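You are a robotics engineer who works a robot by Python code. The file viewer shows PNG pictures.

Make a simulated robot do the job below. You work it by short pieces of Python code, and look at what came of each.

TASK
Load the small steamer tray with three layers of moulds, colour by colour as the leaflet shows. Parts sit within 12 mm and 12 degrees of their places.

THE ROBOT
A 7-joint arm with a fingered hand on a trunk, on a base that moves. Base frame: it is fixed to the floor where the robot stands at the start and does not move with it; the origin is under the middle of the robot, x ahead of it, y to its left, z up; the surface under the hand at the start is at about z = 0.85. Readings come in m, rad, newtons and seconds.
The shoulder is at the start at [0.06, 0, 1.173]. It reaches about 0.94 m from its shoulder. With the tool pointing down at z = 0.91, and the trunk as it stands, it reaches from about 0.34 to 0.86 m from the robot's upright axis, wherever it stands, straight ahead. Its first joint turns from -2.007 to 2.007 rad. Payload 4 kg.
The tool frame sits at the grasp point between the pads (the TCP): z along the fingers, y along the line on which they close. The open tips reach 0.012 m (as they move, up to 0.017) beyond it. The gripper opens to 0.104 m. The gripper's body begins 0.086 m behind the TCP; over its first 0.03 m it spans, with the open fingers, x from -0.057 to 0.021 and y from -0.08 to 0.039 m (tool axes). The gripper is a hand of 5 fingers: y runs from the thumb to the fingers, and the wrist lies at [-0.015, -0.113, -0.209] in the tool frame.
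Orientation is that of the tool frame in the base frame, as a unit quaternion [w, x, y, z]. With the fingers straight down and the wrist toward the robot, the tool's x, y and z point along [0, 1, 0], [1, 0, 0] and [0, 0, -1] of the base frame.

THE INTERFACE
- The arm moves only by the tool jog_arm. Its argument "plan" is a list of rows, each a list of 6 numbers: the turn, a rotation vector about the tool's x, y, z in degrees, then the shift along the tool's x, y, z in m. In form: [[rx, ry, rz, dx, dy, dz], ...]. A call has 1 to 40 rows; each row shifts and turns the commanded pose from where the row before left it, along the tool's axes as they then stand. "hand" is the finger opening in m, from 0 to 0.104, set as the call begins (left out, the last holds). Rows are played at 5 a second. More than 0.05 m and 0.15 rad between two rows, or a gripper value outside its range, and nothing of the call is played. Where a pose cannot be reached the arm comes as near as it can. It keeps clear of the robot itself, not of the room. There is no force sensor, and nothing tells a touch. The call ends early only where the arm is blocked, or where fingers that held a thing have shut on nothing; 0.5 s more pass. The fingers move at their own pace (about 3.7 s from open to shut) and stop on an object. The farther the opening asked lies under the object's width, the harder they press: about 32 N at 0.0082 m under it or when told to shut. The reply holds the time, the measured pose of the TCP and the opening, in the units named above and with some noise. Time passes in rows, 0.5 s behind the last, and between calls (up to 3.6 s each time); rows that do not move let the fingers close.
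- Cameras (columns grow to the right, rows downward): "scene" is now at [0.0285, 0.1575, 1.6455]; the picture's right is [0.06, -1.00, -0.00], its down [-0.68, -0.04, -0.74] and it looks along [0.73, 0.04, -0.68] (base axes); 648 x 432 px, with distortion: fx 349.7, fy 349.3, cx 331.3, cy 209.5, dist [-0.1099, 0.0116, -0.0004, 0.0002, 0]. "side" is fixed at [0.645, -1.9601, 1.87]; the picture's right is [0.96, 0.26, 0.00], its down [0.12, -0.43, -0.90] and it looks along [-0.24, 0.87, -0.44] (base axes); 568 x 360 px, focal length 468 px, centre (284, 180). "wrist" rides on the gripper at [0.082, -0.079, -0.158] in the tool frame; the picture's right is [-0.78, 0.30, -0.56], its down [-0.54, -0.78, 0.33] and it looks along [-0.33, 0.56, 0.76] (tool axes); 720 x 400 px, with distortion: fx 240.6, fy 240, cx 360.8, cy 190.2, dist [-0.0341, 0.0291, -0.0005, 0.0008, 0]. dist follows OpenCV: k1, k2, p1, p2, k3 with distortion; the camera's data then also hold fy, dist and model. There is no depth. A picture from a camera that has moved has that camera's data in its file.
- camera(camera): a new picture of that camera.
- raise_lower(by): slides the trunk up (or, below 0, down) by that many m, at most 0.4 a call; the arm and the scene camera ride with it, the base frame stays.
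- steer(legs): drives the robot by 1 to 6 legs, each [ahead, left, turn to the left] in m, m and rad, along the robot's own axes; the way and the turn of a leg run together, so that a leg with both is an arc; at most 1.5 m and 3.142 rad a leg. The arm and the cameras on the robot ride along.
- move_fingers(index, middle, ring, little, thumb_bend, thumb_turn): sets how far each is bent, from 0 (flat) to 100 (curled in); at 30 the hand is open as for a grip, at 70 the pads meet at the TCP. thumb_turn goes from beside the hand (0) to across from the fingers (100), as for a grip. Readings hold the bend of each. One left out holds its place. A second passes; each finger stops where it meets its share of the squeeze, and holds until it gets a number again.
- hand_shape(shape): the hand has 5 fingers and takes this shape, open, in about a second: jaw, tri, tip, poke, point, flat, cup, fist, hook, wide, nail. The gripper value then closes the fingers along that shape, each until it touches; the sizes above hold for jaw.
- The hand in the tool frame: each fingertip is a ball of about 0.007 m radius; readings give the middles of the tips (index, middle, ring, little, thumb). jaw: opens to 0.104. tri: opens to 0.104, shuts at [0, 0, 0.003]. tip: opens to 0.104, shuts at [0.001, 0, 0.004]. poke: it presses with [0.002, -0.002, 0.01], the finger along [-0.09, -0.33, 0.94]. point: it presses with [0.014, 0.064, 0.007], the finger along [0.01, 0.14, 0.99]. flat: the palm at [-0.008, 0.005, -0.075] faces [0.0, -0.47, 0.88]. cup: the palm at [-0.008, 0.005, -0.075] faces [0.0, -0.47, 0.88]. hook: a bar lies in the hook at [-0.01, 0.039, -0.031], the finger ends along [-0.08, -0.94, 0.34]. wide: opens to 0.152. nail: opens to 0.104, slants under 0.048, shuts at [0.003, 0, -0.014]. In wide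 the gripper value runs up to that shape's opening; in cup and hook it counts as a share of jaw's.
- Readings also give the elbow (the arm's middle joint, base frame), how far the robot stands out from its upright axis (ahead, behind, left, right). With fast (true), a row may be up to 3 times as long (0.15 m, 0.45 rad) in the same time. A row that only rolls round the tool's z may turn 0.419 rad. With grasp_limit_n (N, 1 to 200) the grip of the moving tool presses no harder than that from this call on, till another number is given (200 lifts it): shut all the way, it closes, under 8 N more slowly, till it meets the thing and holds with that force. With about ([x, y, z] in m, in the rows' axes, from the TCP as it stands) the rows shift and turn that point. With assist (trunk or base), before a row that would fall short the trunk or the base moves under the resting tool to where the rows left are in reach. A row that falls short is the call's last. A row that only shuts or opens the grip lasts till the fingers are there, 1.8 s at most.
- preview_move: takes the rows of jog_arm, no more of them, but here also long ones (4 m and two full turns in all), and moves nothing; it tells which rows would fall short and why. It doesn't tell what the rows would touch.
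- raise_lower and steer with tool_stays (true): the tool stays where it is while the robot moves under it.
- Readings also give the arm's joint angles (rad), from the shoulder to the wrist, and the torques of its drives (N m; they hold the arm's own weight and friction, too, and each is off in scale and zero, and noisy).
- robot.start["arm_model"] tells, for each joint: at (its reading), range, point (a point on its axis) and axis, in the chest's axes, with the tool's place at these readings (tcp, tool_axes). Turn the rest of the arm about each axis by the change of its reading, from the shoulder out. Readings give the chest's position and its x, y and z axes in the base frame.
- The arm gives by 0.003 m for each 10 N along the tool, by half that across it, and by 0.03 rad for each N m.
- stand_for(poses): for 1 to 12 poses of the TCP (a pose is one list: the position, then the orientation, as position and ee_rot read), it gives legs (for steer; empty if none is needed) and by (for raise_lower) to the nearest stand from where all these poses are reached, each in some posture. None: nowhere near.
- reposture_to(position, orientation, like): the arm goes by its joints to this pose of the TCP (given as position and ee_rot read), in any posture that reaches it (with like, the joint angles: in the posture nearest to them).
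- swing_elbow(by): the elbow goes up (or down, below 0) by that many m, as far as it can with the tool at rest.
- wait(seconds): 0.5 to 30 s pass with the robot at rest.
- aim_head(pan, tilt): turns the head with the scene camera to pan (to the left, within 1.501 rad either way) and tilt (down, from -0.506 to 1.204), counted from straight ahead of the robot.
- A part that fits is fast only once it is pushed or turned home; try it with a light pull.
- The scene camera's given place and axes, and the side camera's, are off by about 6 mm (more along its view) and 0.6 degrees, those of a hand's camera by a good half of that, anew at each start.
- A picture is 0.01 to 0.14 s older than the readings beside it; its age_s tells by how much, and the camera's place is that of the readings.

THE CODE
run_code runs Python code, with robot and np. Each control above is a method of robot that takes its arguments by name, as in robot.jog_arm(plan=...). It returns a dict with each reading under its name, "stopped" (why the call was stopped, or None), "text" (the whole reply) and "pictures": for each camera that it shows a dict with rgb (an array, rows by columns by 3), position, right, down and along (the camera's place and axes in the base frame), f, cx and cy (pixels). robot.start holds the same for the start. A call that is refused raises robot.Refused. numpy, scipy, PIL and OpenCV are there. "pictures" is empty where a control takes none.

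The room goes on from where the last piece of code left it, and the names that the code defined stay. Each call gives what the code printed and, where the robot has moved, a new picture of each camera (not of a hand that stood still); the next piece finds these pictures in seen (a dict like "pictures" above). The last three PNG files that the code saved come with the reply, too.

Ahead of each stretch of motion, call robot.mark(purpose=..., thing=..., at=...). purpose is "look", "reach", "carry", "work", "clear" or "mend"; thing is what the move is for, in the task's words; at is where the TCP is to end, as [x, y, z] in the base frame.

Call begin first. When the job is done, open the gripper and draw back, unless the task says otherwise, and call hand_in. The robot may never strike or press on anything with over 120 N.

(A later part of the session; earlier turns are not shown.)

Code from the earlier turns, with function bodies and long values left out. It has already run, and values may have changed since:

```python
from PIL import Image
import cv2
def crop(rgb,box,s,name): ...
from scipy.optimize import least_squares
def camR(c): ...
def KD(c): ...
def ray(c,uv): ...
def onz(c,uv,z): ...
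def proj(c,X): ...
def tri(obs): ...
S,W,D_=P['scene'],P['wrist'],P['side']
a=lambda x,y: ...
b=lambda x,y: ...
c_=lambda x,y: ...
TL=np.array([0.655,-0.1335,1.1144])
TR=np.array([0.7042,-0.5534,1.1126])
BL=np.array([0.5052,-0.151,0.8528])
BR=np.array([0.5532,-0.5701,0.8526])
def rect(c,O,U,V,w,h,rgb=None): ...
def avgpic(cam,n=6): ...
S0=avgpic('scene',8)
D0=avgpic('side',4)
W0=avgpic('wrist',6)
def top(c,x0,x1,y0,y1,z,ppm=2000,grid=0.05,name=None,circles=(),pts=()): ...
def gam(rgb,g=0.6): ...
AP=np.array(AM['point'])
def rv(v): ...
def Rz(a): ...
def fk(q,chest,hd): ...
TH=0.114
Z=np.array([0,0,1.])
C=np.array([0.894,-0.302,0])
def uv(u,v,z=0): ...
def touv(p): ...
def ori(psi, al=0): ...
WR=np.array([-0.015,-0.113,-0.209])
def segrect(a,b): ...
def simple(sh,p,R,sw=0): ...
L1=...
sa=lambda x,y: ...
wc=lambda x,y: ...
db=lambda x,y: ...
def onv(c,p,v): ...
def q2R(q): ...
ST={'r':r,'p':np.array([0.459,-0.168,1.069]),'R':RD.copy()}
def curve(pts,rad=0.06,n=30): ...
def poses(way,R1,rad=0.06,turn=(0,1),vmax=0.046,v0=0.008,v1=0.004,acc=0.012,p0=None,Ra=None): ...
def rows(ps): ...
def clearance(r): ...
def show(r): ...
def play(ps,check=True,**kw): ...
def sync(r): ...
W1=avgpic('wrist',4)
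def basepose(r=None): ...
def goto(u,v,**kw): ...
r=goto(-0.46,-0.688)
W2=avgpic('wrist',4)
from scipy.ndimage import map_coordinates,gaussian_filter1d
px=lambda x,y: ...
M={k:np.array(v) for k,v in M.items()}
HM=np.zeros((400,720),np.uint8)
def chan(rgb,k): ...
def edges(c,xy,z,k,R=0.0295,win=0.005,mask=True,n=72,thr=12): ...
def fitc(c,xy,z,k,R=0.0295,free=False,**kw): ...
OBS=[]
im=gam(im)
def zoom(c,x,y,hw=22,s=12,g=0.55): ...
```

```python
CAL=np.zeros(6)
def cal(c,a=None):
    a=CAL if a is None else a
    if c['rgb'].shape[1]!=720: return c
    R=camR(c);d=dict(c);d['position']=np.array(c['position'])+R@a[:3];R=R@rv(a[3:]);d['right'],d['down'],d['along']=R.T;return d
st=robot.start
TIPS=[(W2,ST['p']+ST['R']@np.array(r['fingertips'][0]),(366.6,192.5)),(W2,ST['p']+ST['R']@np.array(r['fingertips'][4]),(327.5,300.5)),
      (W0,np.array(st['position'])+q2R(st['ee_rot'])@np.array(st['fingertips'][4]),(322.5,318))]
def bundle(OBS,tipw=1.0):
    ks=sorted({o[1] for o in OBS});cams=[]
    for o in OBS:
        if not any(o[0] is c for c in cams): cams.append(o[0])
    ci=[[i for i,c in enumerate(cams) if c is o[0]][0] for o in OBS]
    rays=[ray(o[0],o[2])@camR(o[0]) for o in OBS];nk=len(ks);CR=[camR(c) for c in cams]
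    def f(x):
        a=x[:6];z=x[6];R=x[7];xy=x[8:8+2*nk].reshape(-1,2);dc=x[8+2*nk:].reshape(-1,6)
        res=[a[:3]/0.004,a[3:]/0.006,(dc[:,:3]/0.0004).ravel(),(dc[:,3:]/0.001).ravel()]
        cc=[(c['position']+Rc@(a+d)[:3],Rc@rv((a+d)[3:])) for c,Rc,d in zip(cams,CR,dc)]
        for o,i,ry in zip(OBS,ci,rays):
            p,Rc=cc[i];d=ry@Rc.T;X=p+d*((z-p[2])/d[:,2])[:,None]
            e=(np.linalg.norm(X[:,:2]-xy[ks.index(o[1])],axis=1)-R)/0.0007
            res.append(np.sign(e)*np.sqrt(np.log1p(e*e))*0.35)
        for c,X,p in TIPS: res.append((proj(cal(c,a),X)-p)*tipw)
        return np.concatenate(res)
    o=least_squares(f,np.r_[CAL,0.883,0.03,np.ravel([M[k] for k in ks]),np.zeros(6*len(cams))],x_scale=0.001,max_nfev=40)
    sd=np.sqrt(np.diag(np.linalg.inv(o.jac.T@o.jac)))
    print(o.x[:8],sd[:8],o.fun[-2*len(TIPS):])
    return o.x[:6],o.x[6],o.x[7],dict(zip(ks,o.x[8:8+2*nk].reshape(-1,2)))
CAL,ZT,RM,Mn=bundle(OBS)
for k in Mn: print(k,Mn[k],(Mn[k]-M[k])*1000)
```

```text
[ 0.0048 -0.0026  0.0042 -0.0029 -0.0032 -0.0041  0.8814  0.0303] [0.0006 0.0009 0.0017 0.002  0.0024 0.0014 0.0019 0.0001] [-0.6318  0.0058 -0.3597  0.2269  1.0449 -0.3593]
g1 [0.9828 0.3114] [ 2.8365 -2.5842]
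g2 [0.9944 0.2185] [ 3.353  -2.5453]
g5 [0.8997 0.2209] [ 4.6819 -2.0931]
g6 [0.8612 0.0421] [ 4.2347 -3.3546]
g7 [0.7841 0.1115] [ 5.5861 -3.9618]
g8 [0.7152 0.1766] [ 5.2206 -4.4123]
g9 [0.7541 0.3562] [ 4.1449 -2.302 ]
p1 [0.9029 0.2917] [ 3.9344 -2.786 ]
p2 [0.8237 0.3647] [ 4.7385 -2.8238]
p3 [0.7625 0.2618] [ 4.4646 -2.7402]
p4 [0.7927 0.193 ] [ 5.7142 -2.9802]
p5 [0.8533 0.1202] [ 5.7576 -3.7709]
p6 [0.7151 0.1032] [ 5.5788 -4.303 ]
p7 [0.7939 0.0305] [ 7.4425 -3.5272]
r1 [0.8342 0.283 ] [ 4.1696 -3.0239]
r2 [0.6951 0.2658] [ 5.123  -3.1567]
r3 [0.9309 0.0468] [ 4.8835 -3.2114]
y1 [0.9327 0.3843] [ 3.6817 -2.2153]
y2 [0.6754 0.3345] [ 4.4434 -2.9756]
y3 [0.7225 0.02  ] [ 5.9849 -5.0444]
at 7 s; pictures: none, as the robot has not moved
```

```python
for k in M: M[k]=Mn[k] if k in Mn else M[k]+[0.004,-0.003]
TIPZ=np.array([0,-0.0005,0.0045])
def tcp(xy,z,R): return np.r_[xy[0],xy[1],z]-R@TIPZ
R1=ori(15);g_=tcp(M['y1'],0.875,R1)
robot.mark(purpose="reach",thing="yellow mould",at=g_.tolist())
r=play(poses([g_+[0,0,0.06],g_],R1,rad=0.035))
W3=avgpic('wrist',3);c=cal(W3)
for k in M:
    f=fitc(c,M[k],ZT,k[0],free=True)
    if f is not None: print(k,(f[0][:2]-M[k])*1000,f[0][2],len(f[1]));OBS.append((W3,k,f[1]))
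top(c,0.78,1.05,0.2,0.5,ZT,ppm=3000,name='a.png',circles=[(*M[k],0.03) for k in M])
print(r['fingertips'])
```

```text
t 9.0 stop None p [0.9325 0.386  0.8802] err [-0.6  1.5  0.7] rot [-0.1  0.1 -0. ] w 0.0769 chest [0.1611, 0.0785, 1.1731] clr 0.288 q [-0.103, 1.417, 0.541, 0.641, -0.796, 0.55, 0.326]
y1 [-0.0072 -1.8793] 0.0320257417212562 22
p1 [-0.2651  0.2543] 0.02998426521478237 43
p2 [-0.595  -0.0681] 0.02979677481032785 31
[[0.0004, 0.0464, 0.0044], [-0.0083, -0.0043, -0.0471], [-0.0251, -0.0068, -0.0556], [-0.0369, -0.0078, -0.0614], [-0.0002, -0.0483, 0.0037]]
at 9 s; pictures: scene, wrist, side, a.png
```

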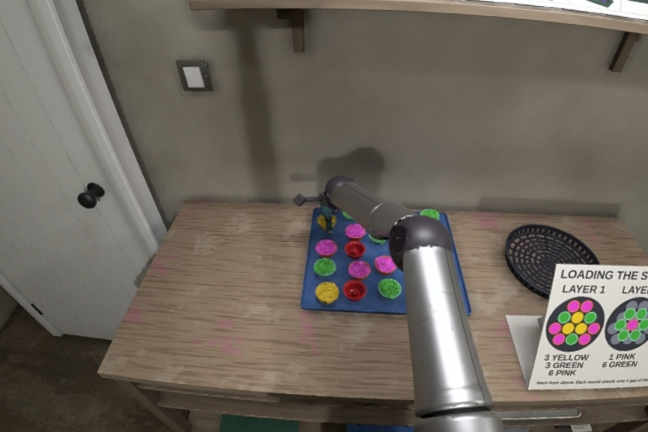

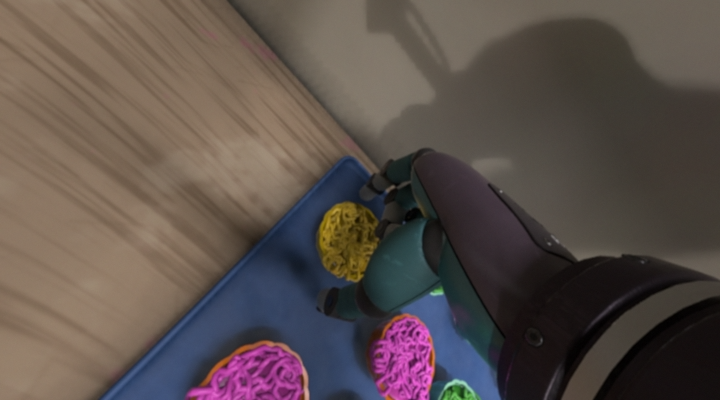

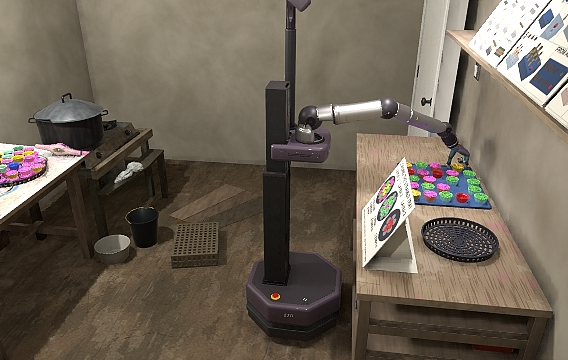

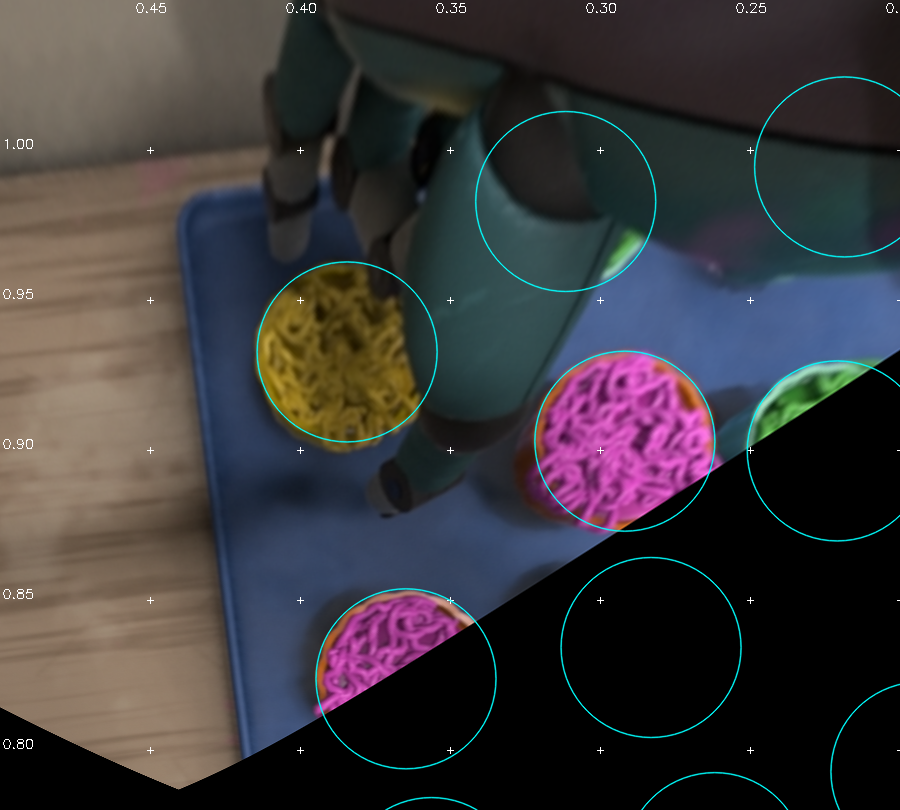

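```python
S3=avgpic('scene',4)
def grip(w,n=1,**kw): return play([(ST['p'],ST['R'])]*n,check=False,hand=w,**kw)
r=grip(0.0,grasp_limit_n=5);print(r['text'])
w=avgpic('wrist',3);crop(gam(w['rgb']),(280,150,460,340),5,'a.png')
top(S3,0.72,1.08,-0.5,-0.1,0.88,name='b.png',circles=[(C[0],C[1],0.14)])
```

```text
t 10.9 stop None p [0.9332 0.3858 0.8804] err [0.1 1.3 0.9] rot [-0.1  0.1 -0. ] w 0.0502 chest [0.1611, 0.0785, 1.1731] clr 0.290 q [-0.103, 1.417, 0.541, 0.641, -0.796, 0.55, 0.326]
time: 10.9
position: [0.9332, 0.3858, 0.8804]
ee_rot: [0.0, 0.563, 0.827, -0.001]
gripper_width: 0.0502
shape: tip
bend: [51.0, 97.0, 99.0, 100.0, 50.0, 100.0]
fingertips: [[-0.0002, 0.0305, 0.0046], [-0.0086, -0.0036, -0.0531], [-0.0245, -0.0074, -0.061], [-0.0361, -0.0081, -0.0665], [0.0006, -0.0335, 0.0027]]
joint angles: [-0.103, 1.417, 0.541, 0.641, -0.796, 0.55, 0.326]
joint torques: [-0.79, -27.29, 2.06, -6.42, -0.13, -0.84, 0.15]
elbow: [0.5558, 0.1599, 1.2282]
joints allow a turn about the tool's z of: [0.873, -0.524]
trunk travel left (down, up): [-0.753, 0.237]
robot x, y, heading: [0.1565, 0.0763, 0.114]
stands out: [0.856, 0.276, 0.276, 0.276]
chest position: [0.1611, 0.0785, 1.1731]
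chest axes: [[0.9936, 0.1126, -0.0025], [-0.1126, 0.9936, -0.0012], [0.0024, 0.0014, 1.0]]
head pan, tilt: [0.058, 0.744]
at 11 s; pictures: scene, wrist, side, a.png, b.png
```

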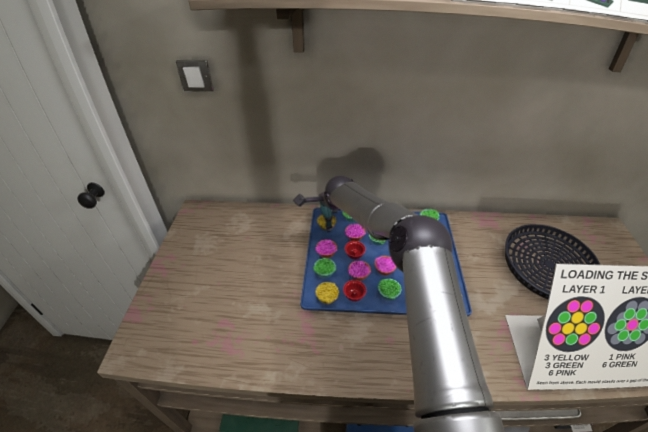

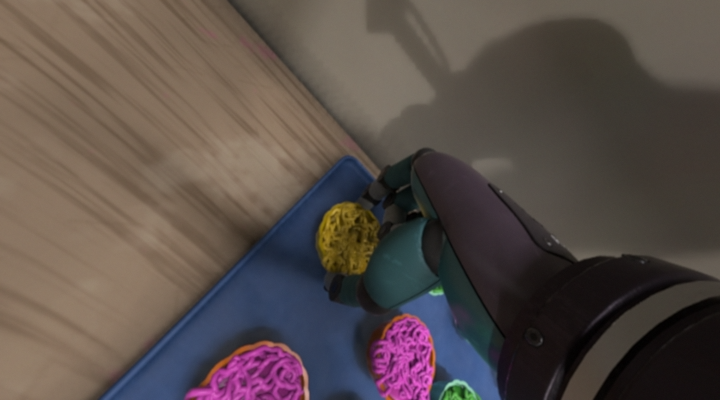

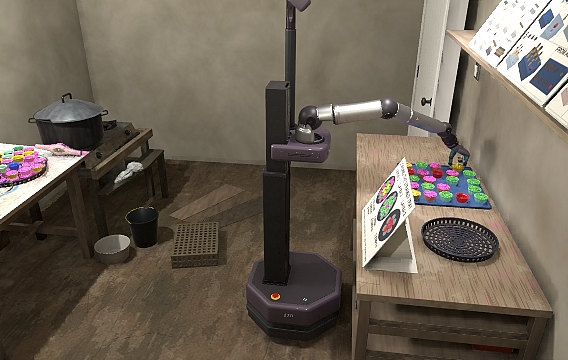

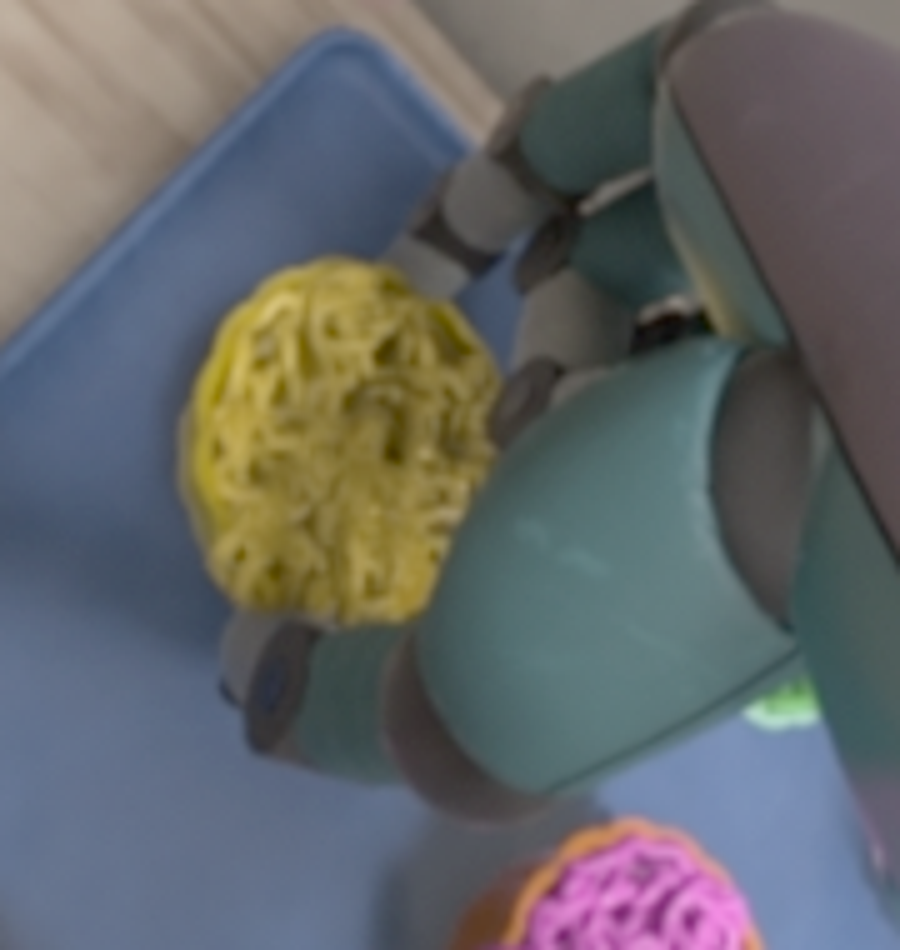

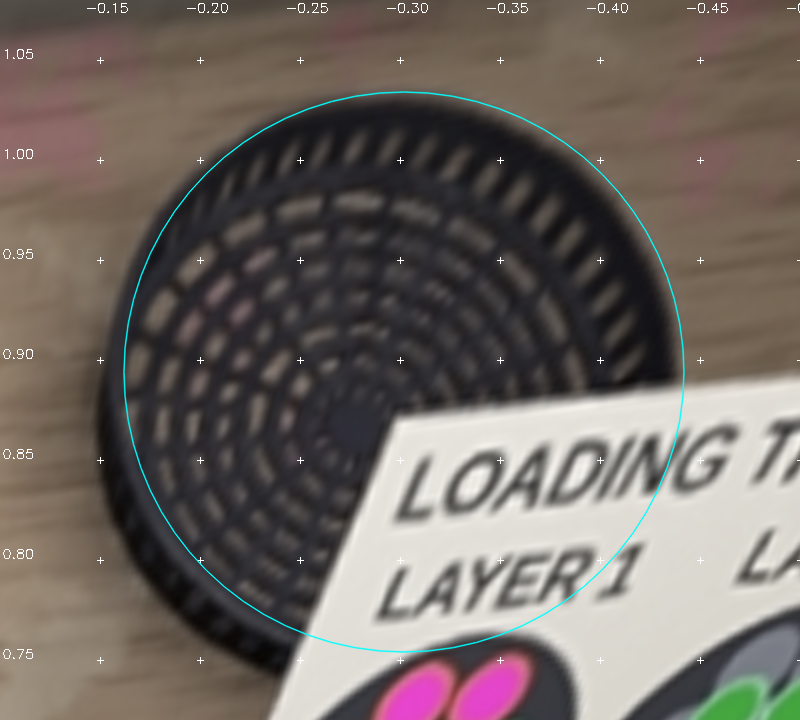

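```python
Wg=w
robot.mark(purpose="carry",thing="yellow mould",at=uv(*L1['Y1'],0.88).tolist())
r=robot.raise_lower(by=0.11);sync(r);show(r);print(r['fingertips'])
W4=avgpic('wrist',3)
def pair(a,b,name='a.png'):
    Image.fromarray(cv2.resize(np.hstack([gam(x['rgb'][150:340,280:440]) for x in (a,b)]),None,fx=3,fy=3,interpolation=cv2.INTER_CUBIC)).save(name)
pair(Wg,W4)
```

```text
t 12.6 stop None p [0.9312 0.384  0.989 ] err [0. 0. 0.] rot [0. 0. 0.] w 0.0504 chest [0.1612, 0.0792, 1.2829] clr 0.336 q [-0.094, 1.419, 0.564, 0.646, -0.831, 0.552, 0.34]
[[-0.0002, 0.0305, 0.0046], [-0.0086, -0.0028, -0.057], [-0.025, -0.0066, -0.0635], [-0.0368, -0.006, -0.0691], [0.0002, -0.0354, 0.0028]]
at 13 s; pictures: scene, wrist, side, a.png
```

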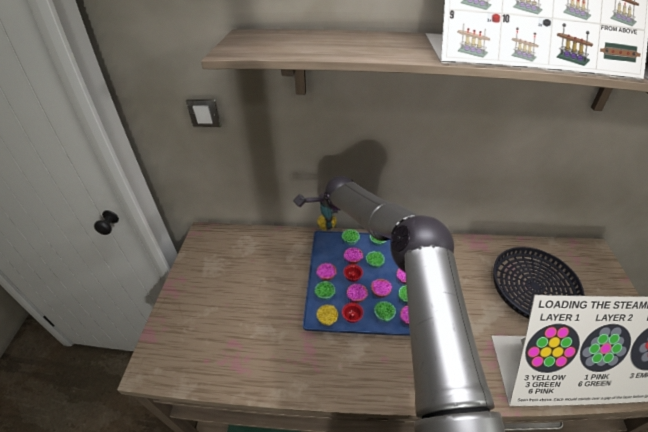

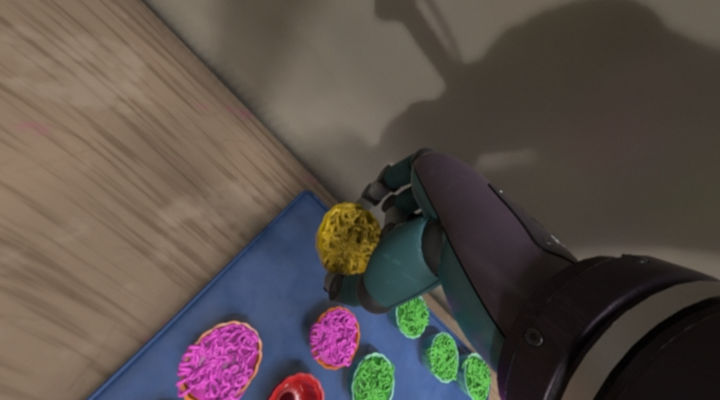

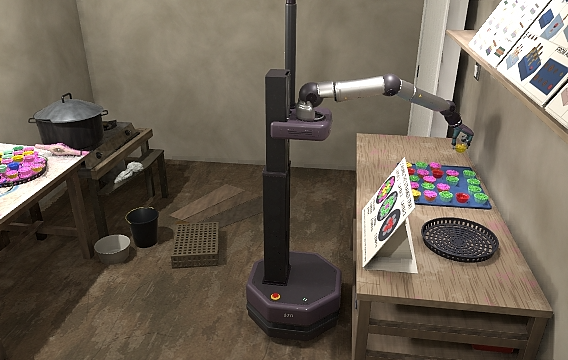

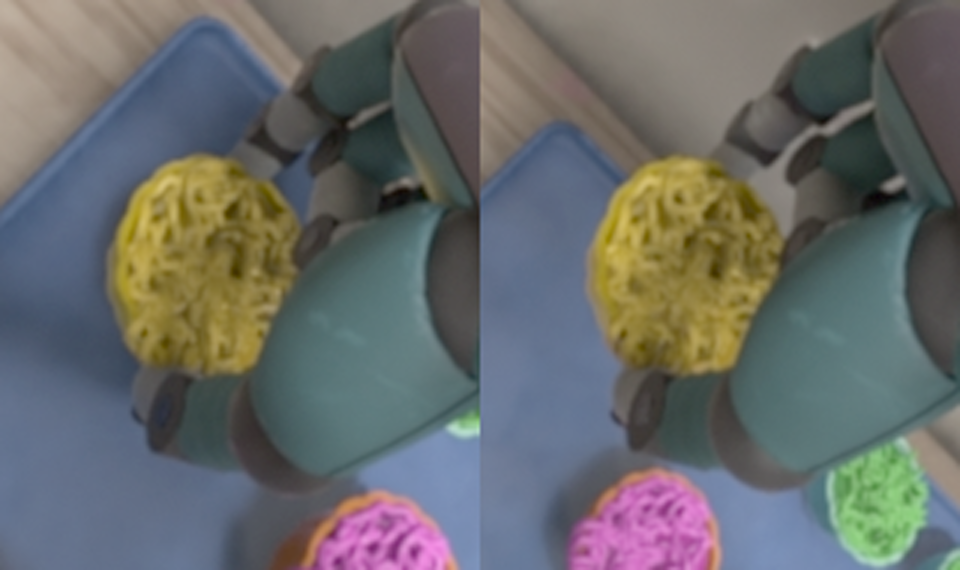

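```python
def addobs(w,keys=None,nmin=40):
    c=cal(w);out=[]
    for k in (keys or M):
        f=fitc(c,M[k],ZT,k[0],R=0.0302)
        if f is not None and len(f[1])>=nmin: out.append('%s%s'%(k,np.round((f[0][:2]-M[k])*1000,1)));OBS.append((w,k,f[1]))
    print(' '.join(out))
LEFT=[k for k in M if k!='y1']
addobs(W4,LEFT)
def shoulder(r=None):
    r=r or ST['r'];return np.array(r['chest position'])+np.array(r['chest axes']).T@AP[1]
def swivel(r):
    sh=shoulder(r);w=np.array(r['position'])+q2R(r['ee_rot'])@WR;e=np.array(r['elbow'])-sh
    n=(w-sh)/np.linalg.norm(w-sh);up=Z-n*n[2];up/=np.linalg.norm(up);return np.arctan2(e@np.cross(n,up),e@up)
def pathclr(ps,sw=0.55):
    a=np.array([simple(shoulder(),p,R,sw) for p,R in ps]);return 'dmax %.3f clr %.3f minwrist %.0f n %d'%(a[:,0].max(),np.nanmin(a[:,1]),np.nanmin(a[:,2]),len(ps))
r=goto(-0.22,-0.684);print(swivel(r))
W5=avgpic('wrist',3);addobs(W5,LEFT)
R1=ori(-70);ps=poses([uv(-0.04,0.04,0.97)],R1);print(pathclr(ps))
r=play(ps);print(swivel(r))
W6=avgpic('wrist',4)
top(cal(W6),0.72,1.08,-0.5,-0.1,0.88,name='a.png',circles=[(C[0],C[1],0.14)])
top(cal(W6),0.72,1.08,-0.5,-0.1,0.854,name='b.png',circles=[(C[0],C[1],0.12),(C[0],C[1],0.02)])
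```

```text
g2[-0.1 -0.1] g3[1.1 1. ] g5[-1.3 -0. ] p1[-0.9  0.2] p2[-1.7 -0.1]
t 14.9 stop None p [0.9631 0.1492 0.9897] err [0. 0. 0.] rot [0. 0. 0.] w 0.0504 chest [0.1924, -0.1567, 1.2817] clr 0.169 q [-0.094, 1.417, 0.565, 0.646, -0.829, 0.553, 0.34]
base [-0.2218 -0.6783] 0.106
0.5532504319224256
g1[0.7 1.8] g2[1.4 0.8] g3[2.6 2. ] g5[-0.   1.3] p1[-0.   1.8] p5[-0.2  1. ] r1[-1.1  2. ] r3[2.6 1.7]
dmax 0.659 clr 0.125 minwrist 29 n 16
t 19.2 stop None p [ 0.929  -0.2587  0.9712] err [-0.2 -1.   1.2] rot [ 0.2  0.1 -0. ] w 0.05 chest [0.1926, -0.1569, 1.2801] clr 0.136 q [0.066, 1.257, -0.143, 0.958, -0.674, 0.749, 1.59]
-0.12292503192655445
at 19 s; pictures: scene, wrist, side, a.png, b.png
```

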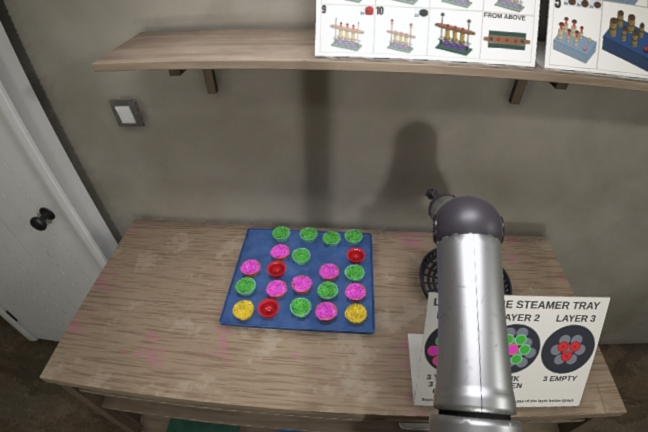

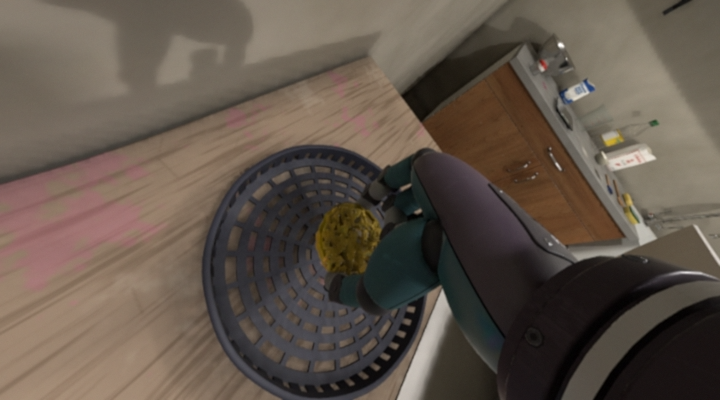

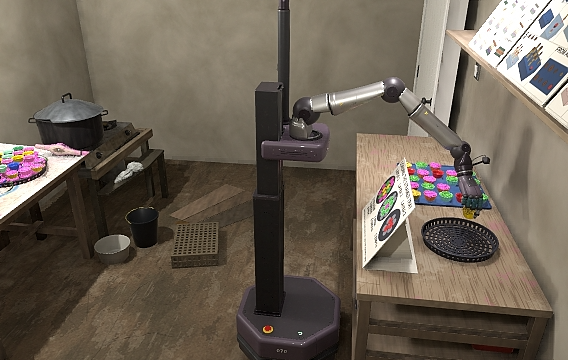

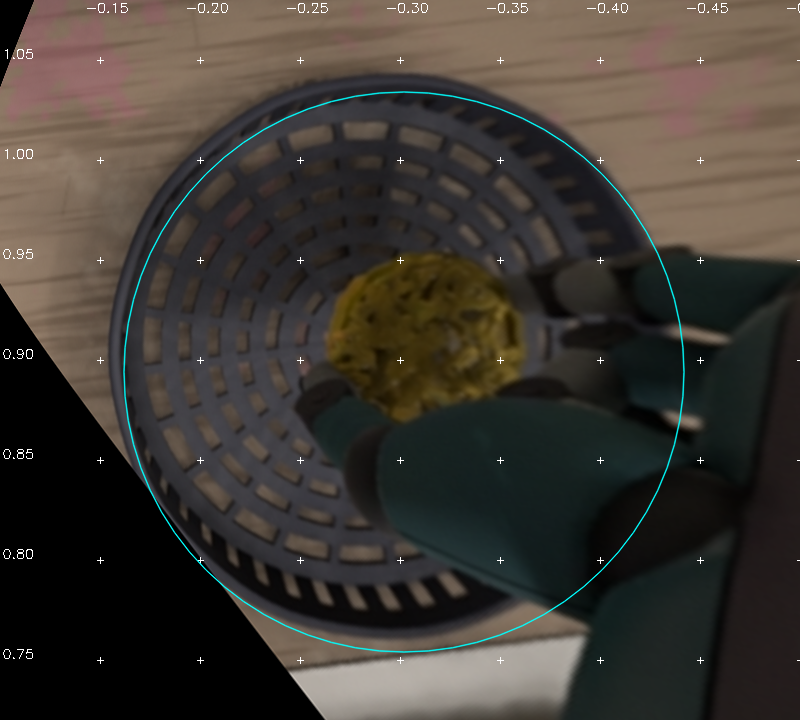

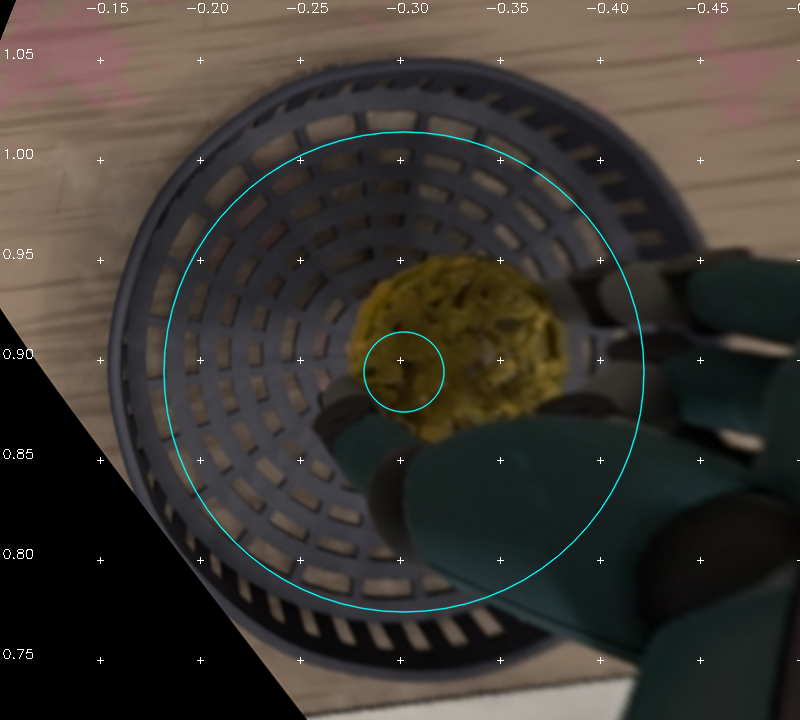

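```python
S6=avgpic('scene',8)
def trayedges(c,xy,z,R,win=0.009,excl=None):
    im=c['rgb'].astype(np.float32)[...,0];n=120;an=np.arange(n)*2*np.pi/n;rr=np.arange(R-win-0.004,R+win+0.004,0.0005)
    X=np.stack([xy[0]+np.cos(an)[:,None]*rr,xy[1]+np.sin(an)[:,None]*rr,np.full((n,len(rr)),z)],-1)
    p=proj(c,X.reshape(-1,3)).reshape(n,-1,2);H,W_=im.shape
    ok=(p[...,0]>1).all(1)&(p[...,0]<W_-2).all(1)&(p[...,1]>1).all(1)&(p[...,1]<H-2).all(1)
    if W_==720: ok&=map_coordinates(HM,[p[...,1],p[...,0]],order=0).max(1)==0
    else:
        m=np.zeros((H,W_),np.uint8);cv2.fillPoly(m,[proj(c,[TL,TR,BR,BL]).round().astype(np.int32)],1);m=cv2.dilate(m,np.ones((11,11)))
        ok&=map_coordinates(m,[p[...,1],p[...,0]],order=0).max(1)==0
    mid=X[:,len(rr)//2];d=c['position']-mid
    ok&=(d[:,0]*np.cos(an)+d[:,1]*np.sin(an))/d[:,2]<0.1
    v=map_coordinates(im,[p[...,1],p[...,0]],order=1);gr=gaussian_filter1d(v,2,axis=1,order=1)
    j=gr[:,8:-8].argmax(1)+8;ok&=(j>8)&(j<len(rr)-9)
    return p[np.arange(n),j][ok]
TOBS=[(W6,trayedges(cal(W6),(0.902,-0.296),0.88,0.141)),(S3,trayedges(S3,(0.893,-0.297),0.88,0.14)),(S0,trayedges(S0,(0.893,-0.297),0.88,0.14)),(D0,trayedges(D0,(0.892,-0.306),0.88,0.14))]
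print([len(t[1]) for t in TOBS])
SOBS=[]
for c,keys in ((S0,list(M)),(S6,LEFT),(D0,['r3','g4','g6','p7','p5','g7','p4','p3','p1','p2','g9','y1','g5','r1'])):
    out=[]
    for k in keys:
        f=fitc(c,M[k]+([-0.004,-0.004] if c is D0 else 0),ZT,k[0],R=0.0305)
        if f is not None and len(f[1])>45: SOBS.append((c,k,proj(c,np.r_[f[0][:2],ZT])));out.append('%s%s'%(k,np.round((f[0][:2]-M[k])*1000,1)))
    print(' '.join(out))
def calg(c,a):
    R=camR(c);d=dict(c);d['position']=np.array(c['position'])+R@a[:3];R=R@rv(a[3:]);d['right'],d['down'],d['along']=R.T;return d
def rob(e): return np.sign(e)*np.sqrt(np.log1p(e*e))
def bundle2(OBS,tipw=1.0):
    ks=sorted({o[1] for o in OBS+SOBS});cams=[]
    for o in OBS+SOBS+TOBS:
        if not any(o[0] is c for c in cams): cams.append(o[0])
    ix=lambda c0:[i for i,c in enumerate(cams) if c is c0][0]
    ty=[{720:0,648:1,568:2}[c['rgb'].shape[1]] for c in cams];CR=[camR(c) for c in cams];nk=len(ks)
    A=[(ix(o[0]),ks.index(o[1]),ray(o[0],o[2])@camR(o[0]),o[1][0]!='r') for o in OBS]
    B=[(ix(o[0]),ks.index(o[1]),ray(o[0],o[2])@camR(o[0]),o[1][0]!='r') for o in SOBS]
    T=[(ix(o[0]),ray(o[0],o[1])@camR(o[0])) for o in TOBS]
    def f(x):
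        a=x[:18].reshape(3,6);z,R,dz,tx,ty_,tz,tr=x[18:25];xy=x[25:25+2*nk].reshape(-1,2);dc=x[25+2*nk:].reshape(-1,6)
        res=[a[0,:3]/0.004,a[0,3:]/0.006,a[1:,:3].ravel()/0.006,a[1:,3:].ravel()/0.01,[dz/0.001],(dc[:,:3]/0.0005).ravel(),(dc[:,3:]/0.001).ravel()]
        cc=[(c['position']+Rc@(a[t]+d)[:3],Rc@rv((a[t]+d)[3:])) for c,Rc,d,t in zip(cams,CR,dc,ty)]
        def hit(i,ry,z):
            p,Rc=cc[i];d=ry@Rc.T;return (p+d*((z-p[2])/d[:,2])[:,None])[:,:2]
        for i,k,ry,fl in A: res.append(rob((np.linalg.norm(hit(i,ry,z+dz*fl)-xy[k],axis=1)-R)/0.0007)*0.3)
        for i,k,ry,fl in B: res.append(rob((hit(i,ry,z+dz*fl)[0]-xy[k])/(0.0015 if ty[i]==1 else 0.003))*2)
        for i,ry in T: res.append(rob((np.linalg.norm(hit(i,ry,tz)-[tx,ty_],axis=1)-tr)/[0.0007,0.0012,0.003][ty[i]])*0.4)
        for c,X,p in TIPS: res.append((proj(calg(c,a[0]),X)-p)*tipw)
        return np.concatenate(res)
    o=least_squares(f,np.r_[CAL,np.zeros(12),ZT,0.03,0,0.898,-0.298,0.878,0.14,np.ravel([M[k] for k in ks]),np.zeros(6*len(cams))],x_scale=0.001,max_nfev=40)
    sd=np.sqrt(np.diag(np.linalg.inv(o.jac.T@o.jac)))
    print(o.x[:18].reshape(3,6),'\n',o.x[18:25],sd[18:25],sd[:6],o.fun[-2*len(TIPS):])
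    return o.x,dict(zip(ks,o.x[25:25+2*nk].reshape(-1,2))),o.x[25+2*nk:].reshape(-1,6)
x,Mn,dc=bundle2(OBS);print(dc*1000)
```

```text
[66, 51, 42, 65]
y1[5.5 1.3] y2[3.1 2.8] y3[0.1 0.7] g2[4.8 0.2] g3[6.4 0.4] g4[5.9 0.6] g5[2.8 0.5] g6[3. 0.] g7[2.3 0.7] g8[1.9 2. ] g9[5.2 2.1] p1[3.1 0.9] p2[4.8 1.9] p3[3.7 2.3] p4[3.4 1.2] p5[1.8 0.5] p6[1.1 1.3] p7[1.6 0.3] r1[1.4 0.1] r2[2.5 2. ] r3[2.4 0.2]
y2[3.  5.7] y3[-0.1  3.3] g1[5.7 3.5] g2[5.5 2.1] g3[4.9 3. ] g4[5.2 1.8] g5[3.3 2.9] g6[3.1 3.1] g7[1.3 3.7] g8[1.  4.6] g9[3. 5.] p1[3.4 4.3] p2[3.3 5.4] p3[2.4 4.7] p4[2.2 3.6] p5[1.4 3.3] p6[-0.1  3.9] p7[0.6 2.9] r1[2.2 4.2] r2[1.3 5. ] r3[3.5 2.6]
g4[-4.1 -5.2] g6[-7.1 -5.8] p7[-8.4 -5.3] p5[-7.8 -6.9] g7[-8.6 -7.2] p4[-9.2 -7.6] p3[-10.6  -6.4] p1[-9.6 -6.5] g5[-8.9 -6.5]
[[ 0.0041 -0.0017  0.0045  0.0011  0.     -0.0063]
 [ 0.003   0.0037  0.0055  0.002  -0.0024 -0.0105]
 [ 0.0017 -0.0008  0.0019  0.0007  0.0035  0.0002]] 
 [ 0.8811  0.0302  0.0007  0.9012 -0.2979  0.8769  0.1434] [0.0015 0.0001 0.0004 0.0008 0.001  0.0016 0.0008] [0.0005 0.0007 0.0014 0.0014 0.0016 0.0012] [-0.6548  0.0103 -0.5221  0.2681  0.8564 -0.2603]
[[-0.2702  0.5368 -0.0974 -0.7959 -0.3938 -0.4809]
 [-0.2456 -0.0357 -0.151  -0.1195 -0.178   0.2706]
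 [ 0.1269 -0.4058 -0.1091  0.6693  0.0475  0.4436]
 [ 0.1419 -0.1793  0.0374  0.0912  0.1411 -0.0626]
 [ 0.1149 -0.271   0.1413  0.463   0.0834 -0.1981]
 [ 0.1486  0.2414  0.1565 -0.2024  0.2646 -0.063 ]
 [ 0.0144  0.0862 -0.0969 -0.0067  0.1001  0.1418]
 [ 0.0177  0.0074  0.1202 -0.2927 -0.0269 -0.0911]
 [ 0.0121 -0.0055  0.0132  0.0068  0.0345  0.0022]
 [ 0.0946  0.0849  0.0573 -0.0828  0.1101 -0.0347]
 [-0.0115 -0.0681  0.0152  0.3189 -0.097  -0.1561]]
at 19 s; pictures: none, as the robot has not moved
```

```python
CAL=x[:6];SCAL=x[6:12];DCAL=x[12:18];ZT=0.882
for k in Mn: M[k]=Mn[k]
C0=C.copy();C=np.array([0.901,-0.2978,0])
s=0.066;h=s*np.sqrt(3)/2;g=s/np.sqrt(3)
L1=dict(Y1=(0,g),Y2=(-s/2,-g/2),Y3=(s/2,-g/2),G1=(-s,g),G2=(s,g),G3=(0,-2*g),P1=(-s/2,g+h),P2=(s/2,g+h),P3=(-1.5*s,-g/2),P4=(1.5*s,-g/2),P5=(-s,-2*g),P6=(s,-2*g))
HM[:]=0
cv2.fillPoly(HM,[np.array([(356,200),(364,180),(385,156),(425,144),(480,170),(575,255),(720,270),(720,400),(483,400),(480,365),(445,320),(433,290),(400,308),(365,318),(325,312),(318,295),(322,270),(360,271),(376,240),(376,213)])],1)
def meas():
    # tool pose from the averaged wrist camera's pose
    w=avgpic('wrist',4);Rt=camR(w)@RCT.T;return w,w['position']-Rt@PCT,Rt
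L=[robot.camera(camera='wrist') for i in range(2)];print(L[0].keys())
Rt=q2R(st['ee_rot']);RCT=Rt.T@camR(W);PCT=Rt.T@(W['position']-np.array(st['position']));print(PCT)
def inhand(w,k,dz=0.002):
    Rt=camR(w)@RCT.T;p=w['position']-Rt@PCT
    f=fitc(cal(w),p[:2],p[2]+dz,k,R=0.0302,thr=4)
    return None if f is None else (Rt.T@(np.r_[f[0][:2],p[2]+dz]-p),len(f[1]),f[2])
print(inhand(Wg,'y'),inhand(W4,'y'),inhand(W5,'y'))
Rt=camR(Wg)@RCT.T;p=Wg['position']-Rt@PCT;off=Rt.T@(np.r_[M['y1'],ZT]-p);print(off)
R1=ori(-70);t=uv(*L1['Y1'],ZT)-R1@off
robot.mark(purpose="carry",thing="yellow mould",at=t.tolist())
w,ST['p'],ST['R']=meas()
ps=poses([t+[0,0,0.045],t],R1,rad=0.03,v1=0.002);print(pathclr(ps,0.2))
r=play(ps)
W7=avgpic('wrist',4);pair(W6,W7)
top(cal(W7),0.74,1.06,-0.46,-0.14,0.854,ppm=2500,name='b.png',circles=[(C[0],C[1],0.12),(C[0],C[1],0.02)])
```

```text
dict_keys(['stopped', 'text', 'taken', 'pictures'])
[ 0.0818 -0.0782 -0.1585]
(array([-0.0003, -0.001 , -0.002 ]), 27, np.float64(0.00025213589292478675)) (array([ 0.0007, -0.0028, -0.002 ]), 28, np.float64(0.00047963727435304353)) (array([-0.0003, -0.0014, -0.002 ]), 27, np.float64(0.00032607044376654556))
[-0.0012 -0.0004 -0.0006]
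dmax 0.655 clr 0.069 minwrist 46 n 6
t 20.9 stop None p [ 0.9401 -0.2942  0.8817] err [-0.  -1.   0.3] rot [ 0.2  0.1 -0. ] w 0.05 chest [0.1928, -0.157, 1.2801] clr 0.074 q [0.129, 1.501, -0.159, 0.733, -0.658, 0.705, 1.571]
at 21 s; pictures: scene, wrist, side, a.png, b.png
```

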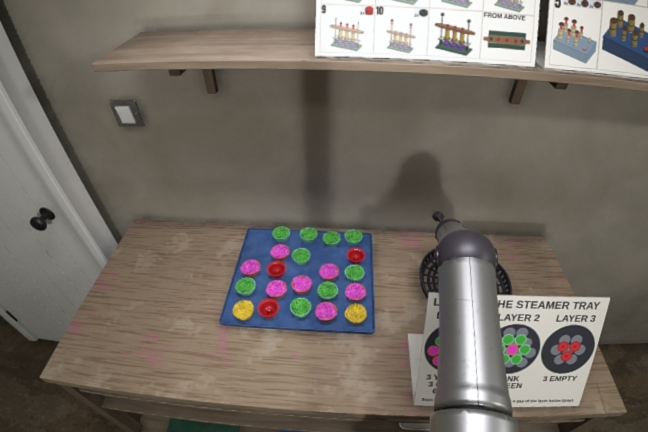

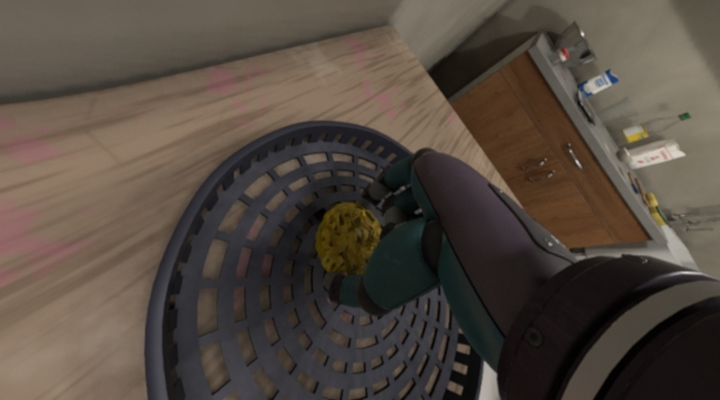

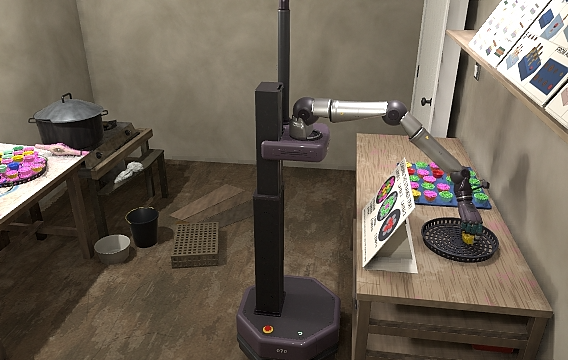

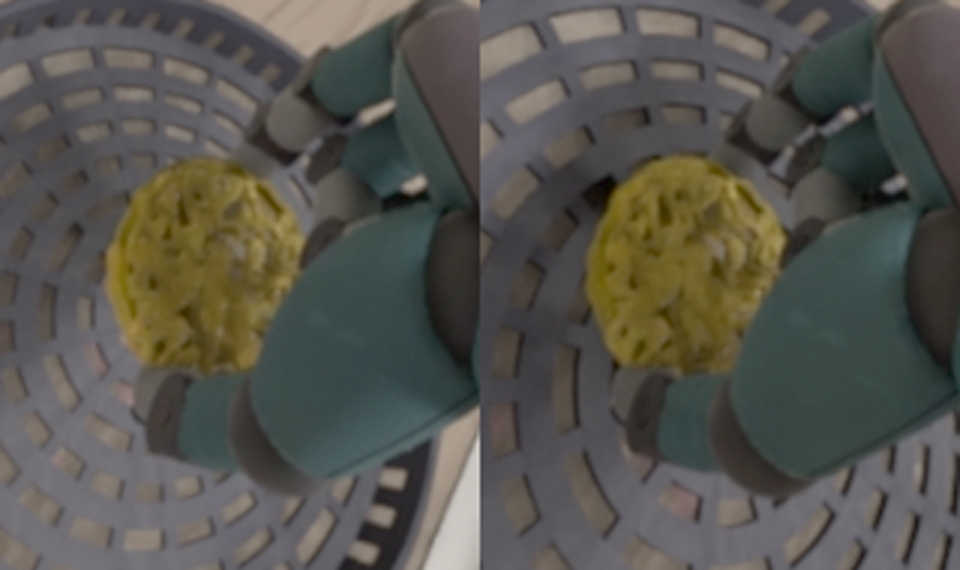

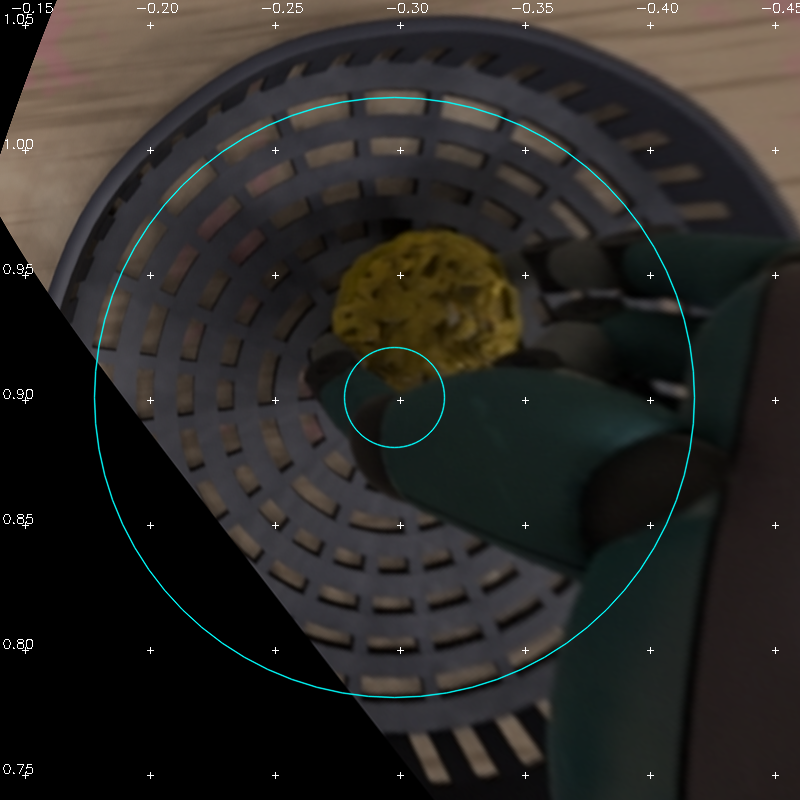

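```python
def planez(wa,wb,z0,rmin,rmax,box=(0.74,1.08,-0.46,-0.05),cen=None):
    cen=C if cen is None else cen
    a,b=cal(wa),cal(wb);xs,ys=np.meshgrid(np.arange(box[0],box[1],0.001),np.arange(box[2],box[3],0.001));X=np.c_[xs.ravel(),ys.ravel(),np.full(xs.size,z0)]
    rr=np.linalg.norm(X[:,:2]-cen[:2],axis=1);ok=(rr>rmin)&(rr<rmax)
    hm=HM.copy();cv2.circle(hm,(350,238),46,1,-1);hm=cv2.dilate(hm,np.ones((13,13)))
    for c in (a,b):
        p=proj(c,X);ok&=(p[:,0]>8)&(p[:,0]<712)&(p[:,1]>8)&(p[:,1]<392)&(map_coordinates(hm,[p[:,1],p[:,0]],order=0)==0)
    X=X[ok]
    def hp(c):
        g=np.log(c['rgb'][...,0].astype(np.float32)+5);return cv2.GaussianBlur(g,(0,0),1)-cv2.GaussianBlur(g,(0,0),6)
    A,B=hp(a),hp(b)
    def f(x):
        pa=proj(a,X+[0,0,x[2]/1000]);pb=proj(b,X+x/1000)
        return map_coordinates(A,[pa[:,1],pa[:,0]],order=1).astype(float)-map_coordinates(B,[pb[:,1],pb[:,0]],order=1)
    x=np.zeros(3)
    for i in range(15):
        J=np.array([(f(x+e*.2)-f(x-e*.2))/.4 for e in np.eye(3)]).T;x-=np.linalg.lstsq(J,f(x),rcond=None)[0]
    return z0+x[2]/1000,x[:2],len(X)
print('floor',planez(W6,W7,0.854,0.04,0.128))
print('table',planez(W6,W7,0.85,0.17,0.4,box=(0.8,1.1,-0.5,-0.05)))
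print('table2',planez(W2,W3,0.85,0,2,box=(0.7,1.0,0.45,0.7)),planez(W2,W1,0.85,0,2,box=(0.6,1.0,0.45,0.7)))
```

```text
floor (np.float64(0.8532595928456389), array([-0.5204, -1.8181]), 15529)
table (np.float64(0.853834071793964), array([ 0.143 , -6.6072]), 21722)
table2 (np.float64(0.8506325810812081), array([-0.3771, -0.2282]), 30144) (np.float64(0.8496037171364752), array([0.3803, 3.0352]), 24585)
at 21 s; pictures: none, as the robot has not moved
```

```python
robot.mark(purpose="clear",thing="yellow mould",at=(ST['p']+[0,0,0.06]).tolist())
r=grip(0.066);print(r['fingertips'])
W8=avgpic('wrist',4);pair(W7,W8)
def shift(a,b):
    A=a['rgb'][205:272,318:378].astype(np.float32).mean(2);B=b['rgb'][190:287,303:393].astype(np.float32).mean(2)
    T=A[10:58,10:50];res=cv2.matchTemplate(cv2.resize(B,None,fx=4,fy=4,interpolation=cv2.INTER_CUBIC),cv2.resize(T,None,fx=4,fy=4,interpolation=cv2.INTER_CUBIC),cv2.TM_CCOEFF_NORMED)
    _,m,_,l=cv2.minMaxLoc(res);return np.array(l)/4-25,round(m,2)
print(shift(Wg,W4),shift(W6,W7),shift(W7,W8))
c=cal(W8);X=ST['p'];print('1mm down =',proj(c,X-[0,0,.001])-proj(c,X))
```

```text
t 22.3 stop None p [ 0.9396 -0.2941  0.8813] err [-0.5 -0.9 -0.1] rot [-0.  -0.   0.1] w 0.0652 chest [0.1927, -0.157, 1.2801] clr 0.074 q [0.129, 1.501, -0.161, 0.735, -0.658, 0.703, 1.573]
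[[0.0002, 0.0398, 0.0045], [-0.0089, -0.0039, -0.0485], [-0.0246, -0.0078, -0.057], [-0.036, -0.0093, -0.0634], [0.0001, -0.0408, 0.0028]]
(array([-0.25,  0.25]), 0.94) (array([0.25, 0.  ]), 0.85) (array([-2.5 ,  0.25]), 0.64)
1mm down = [-0.6733  0.2303]
at 22 s; pictures: scene, wrist, side, a.png
```

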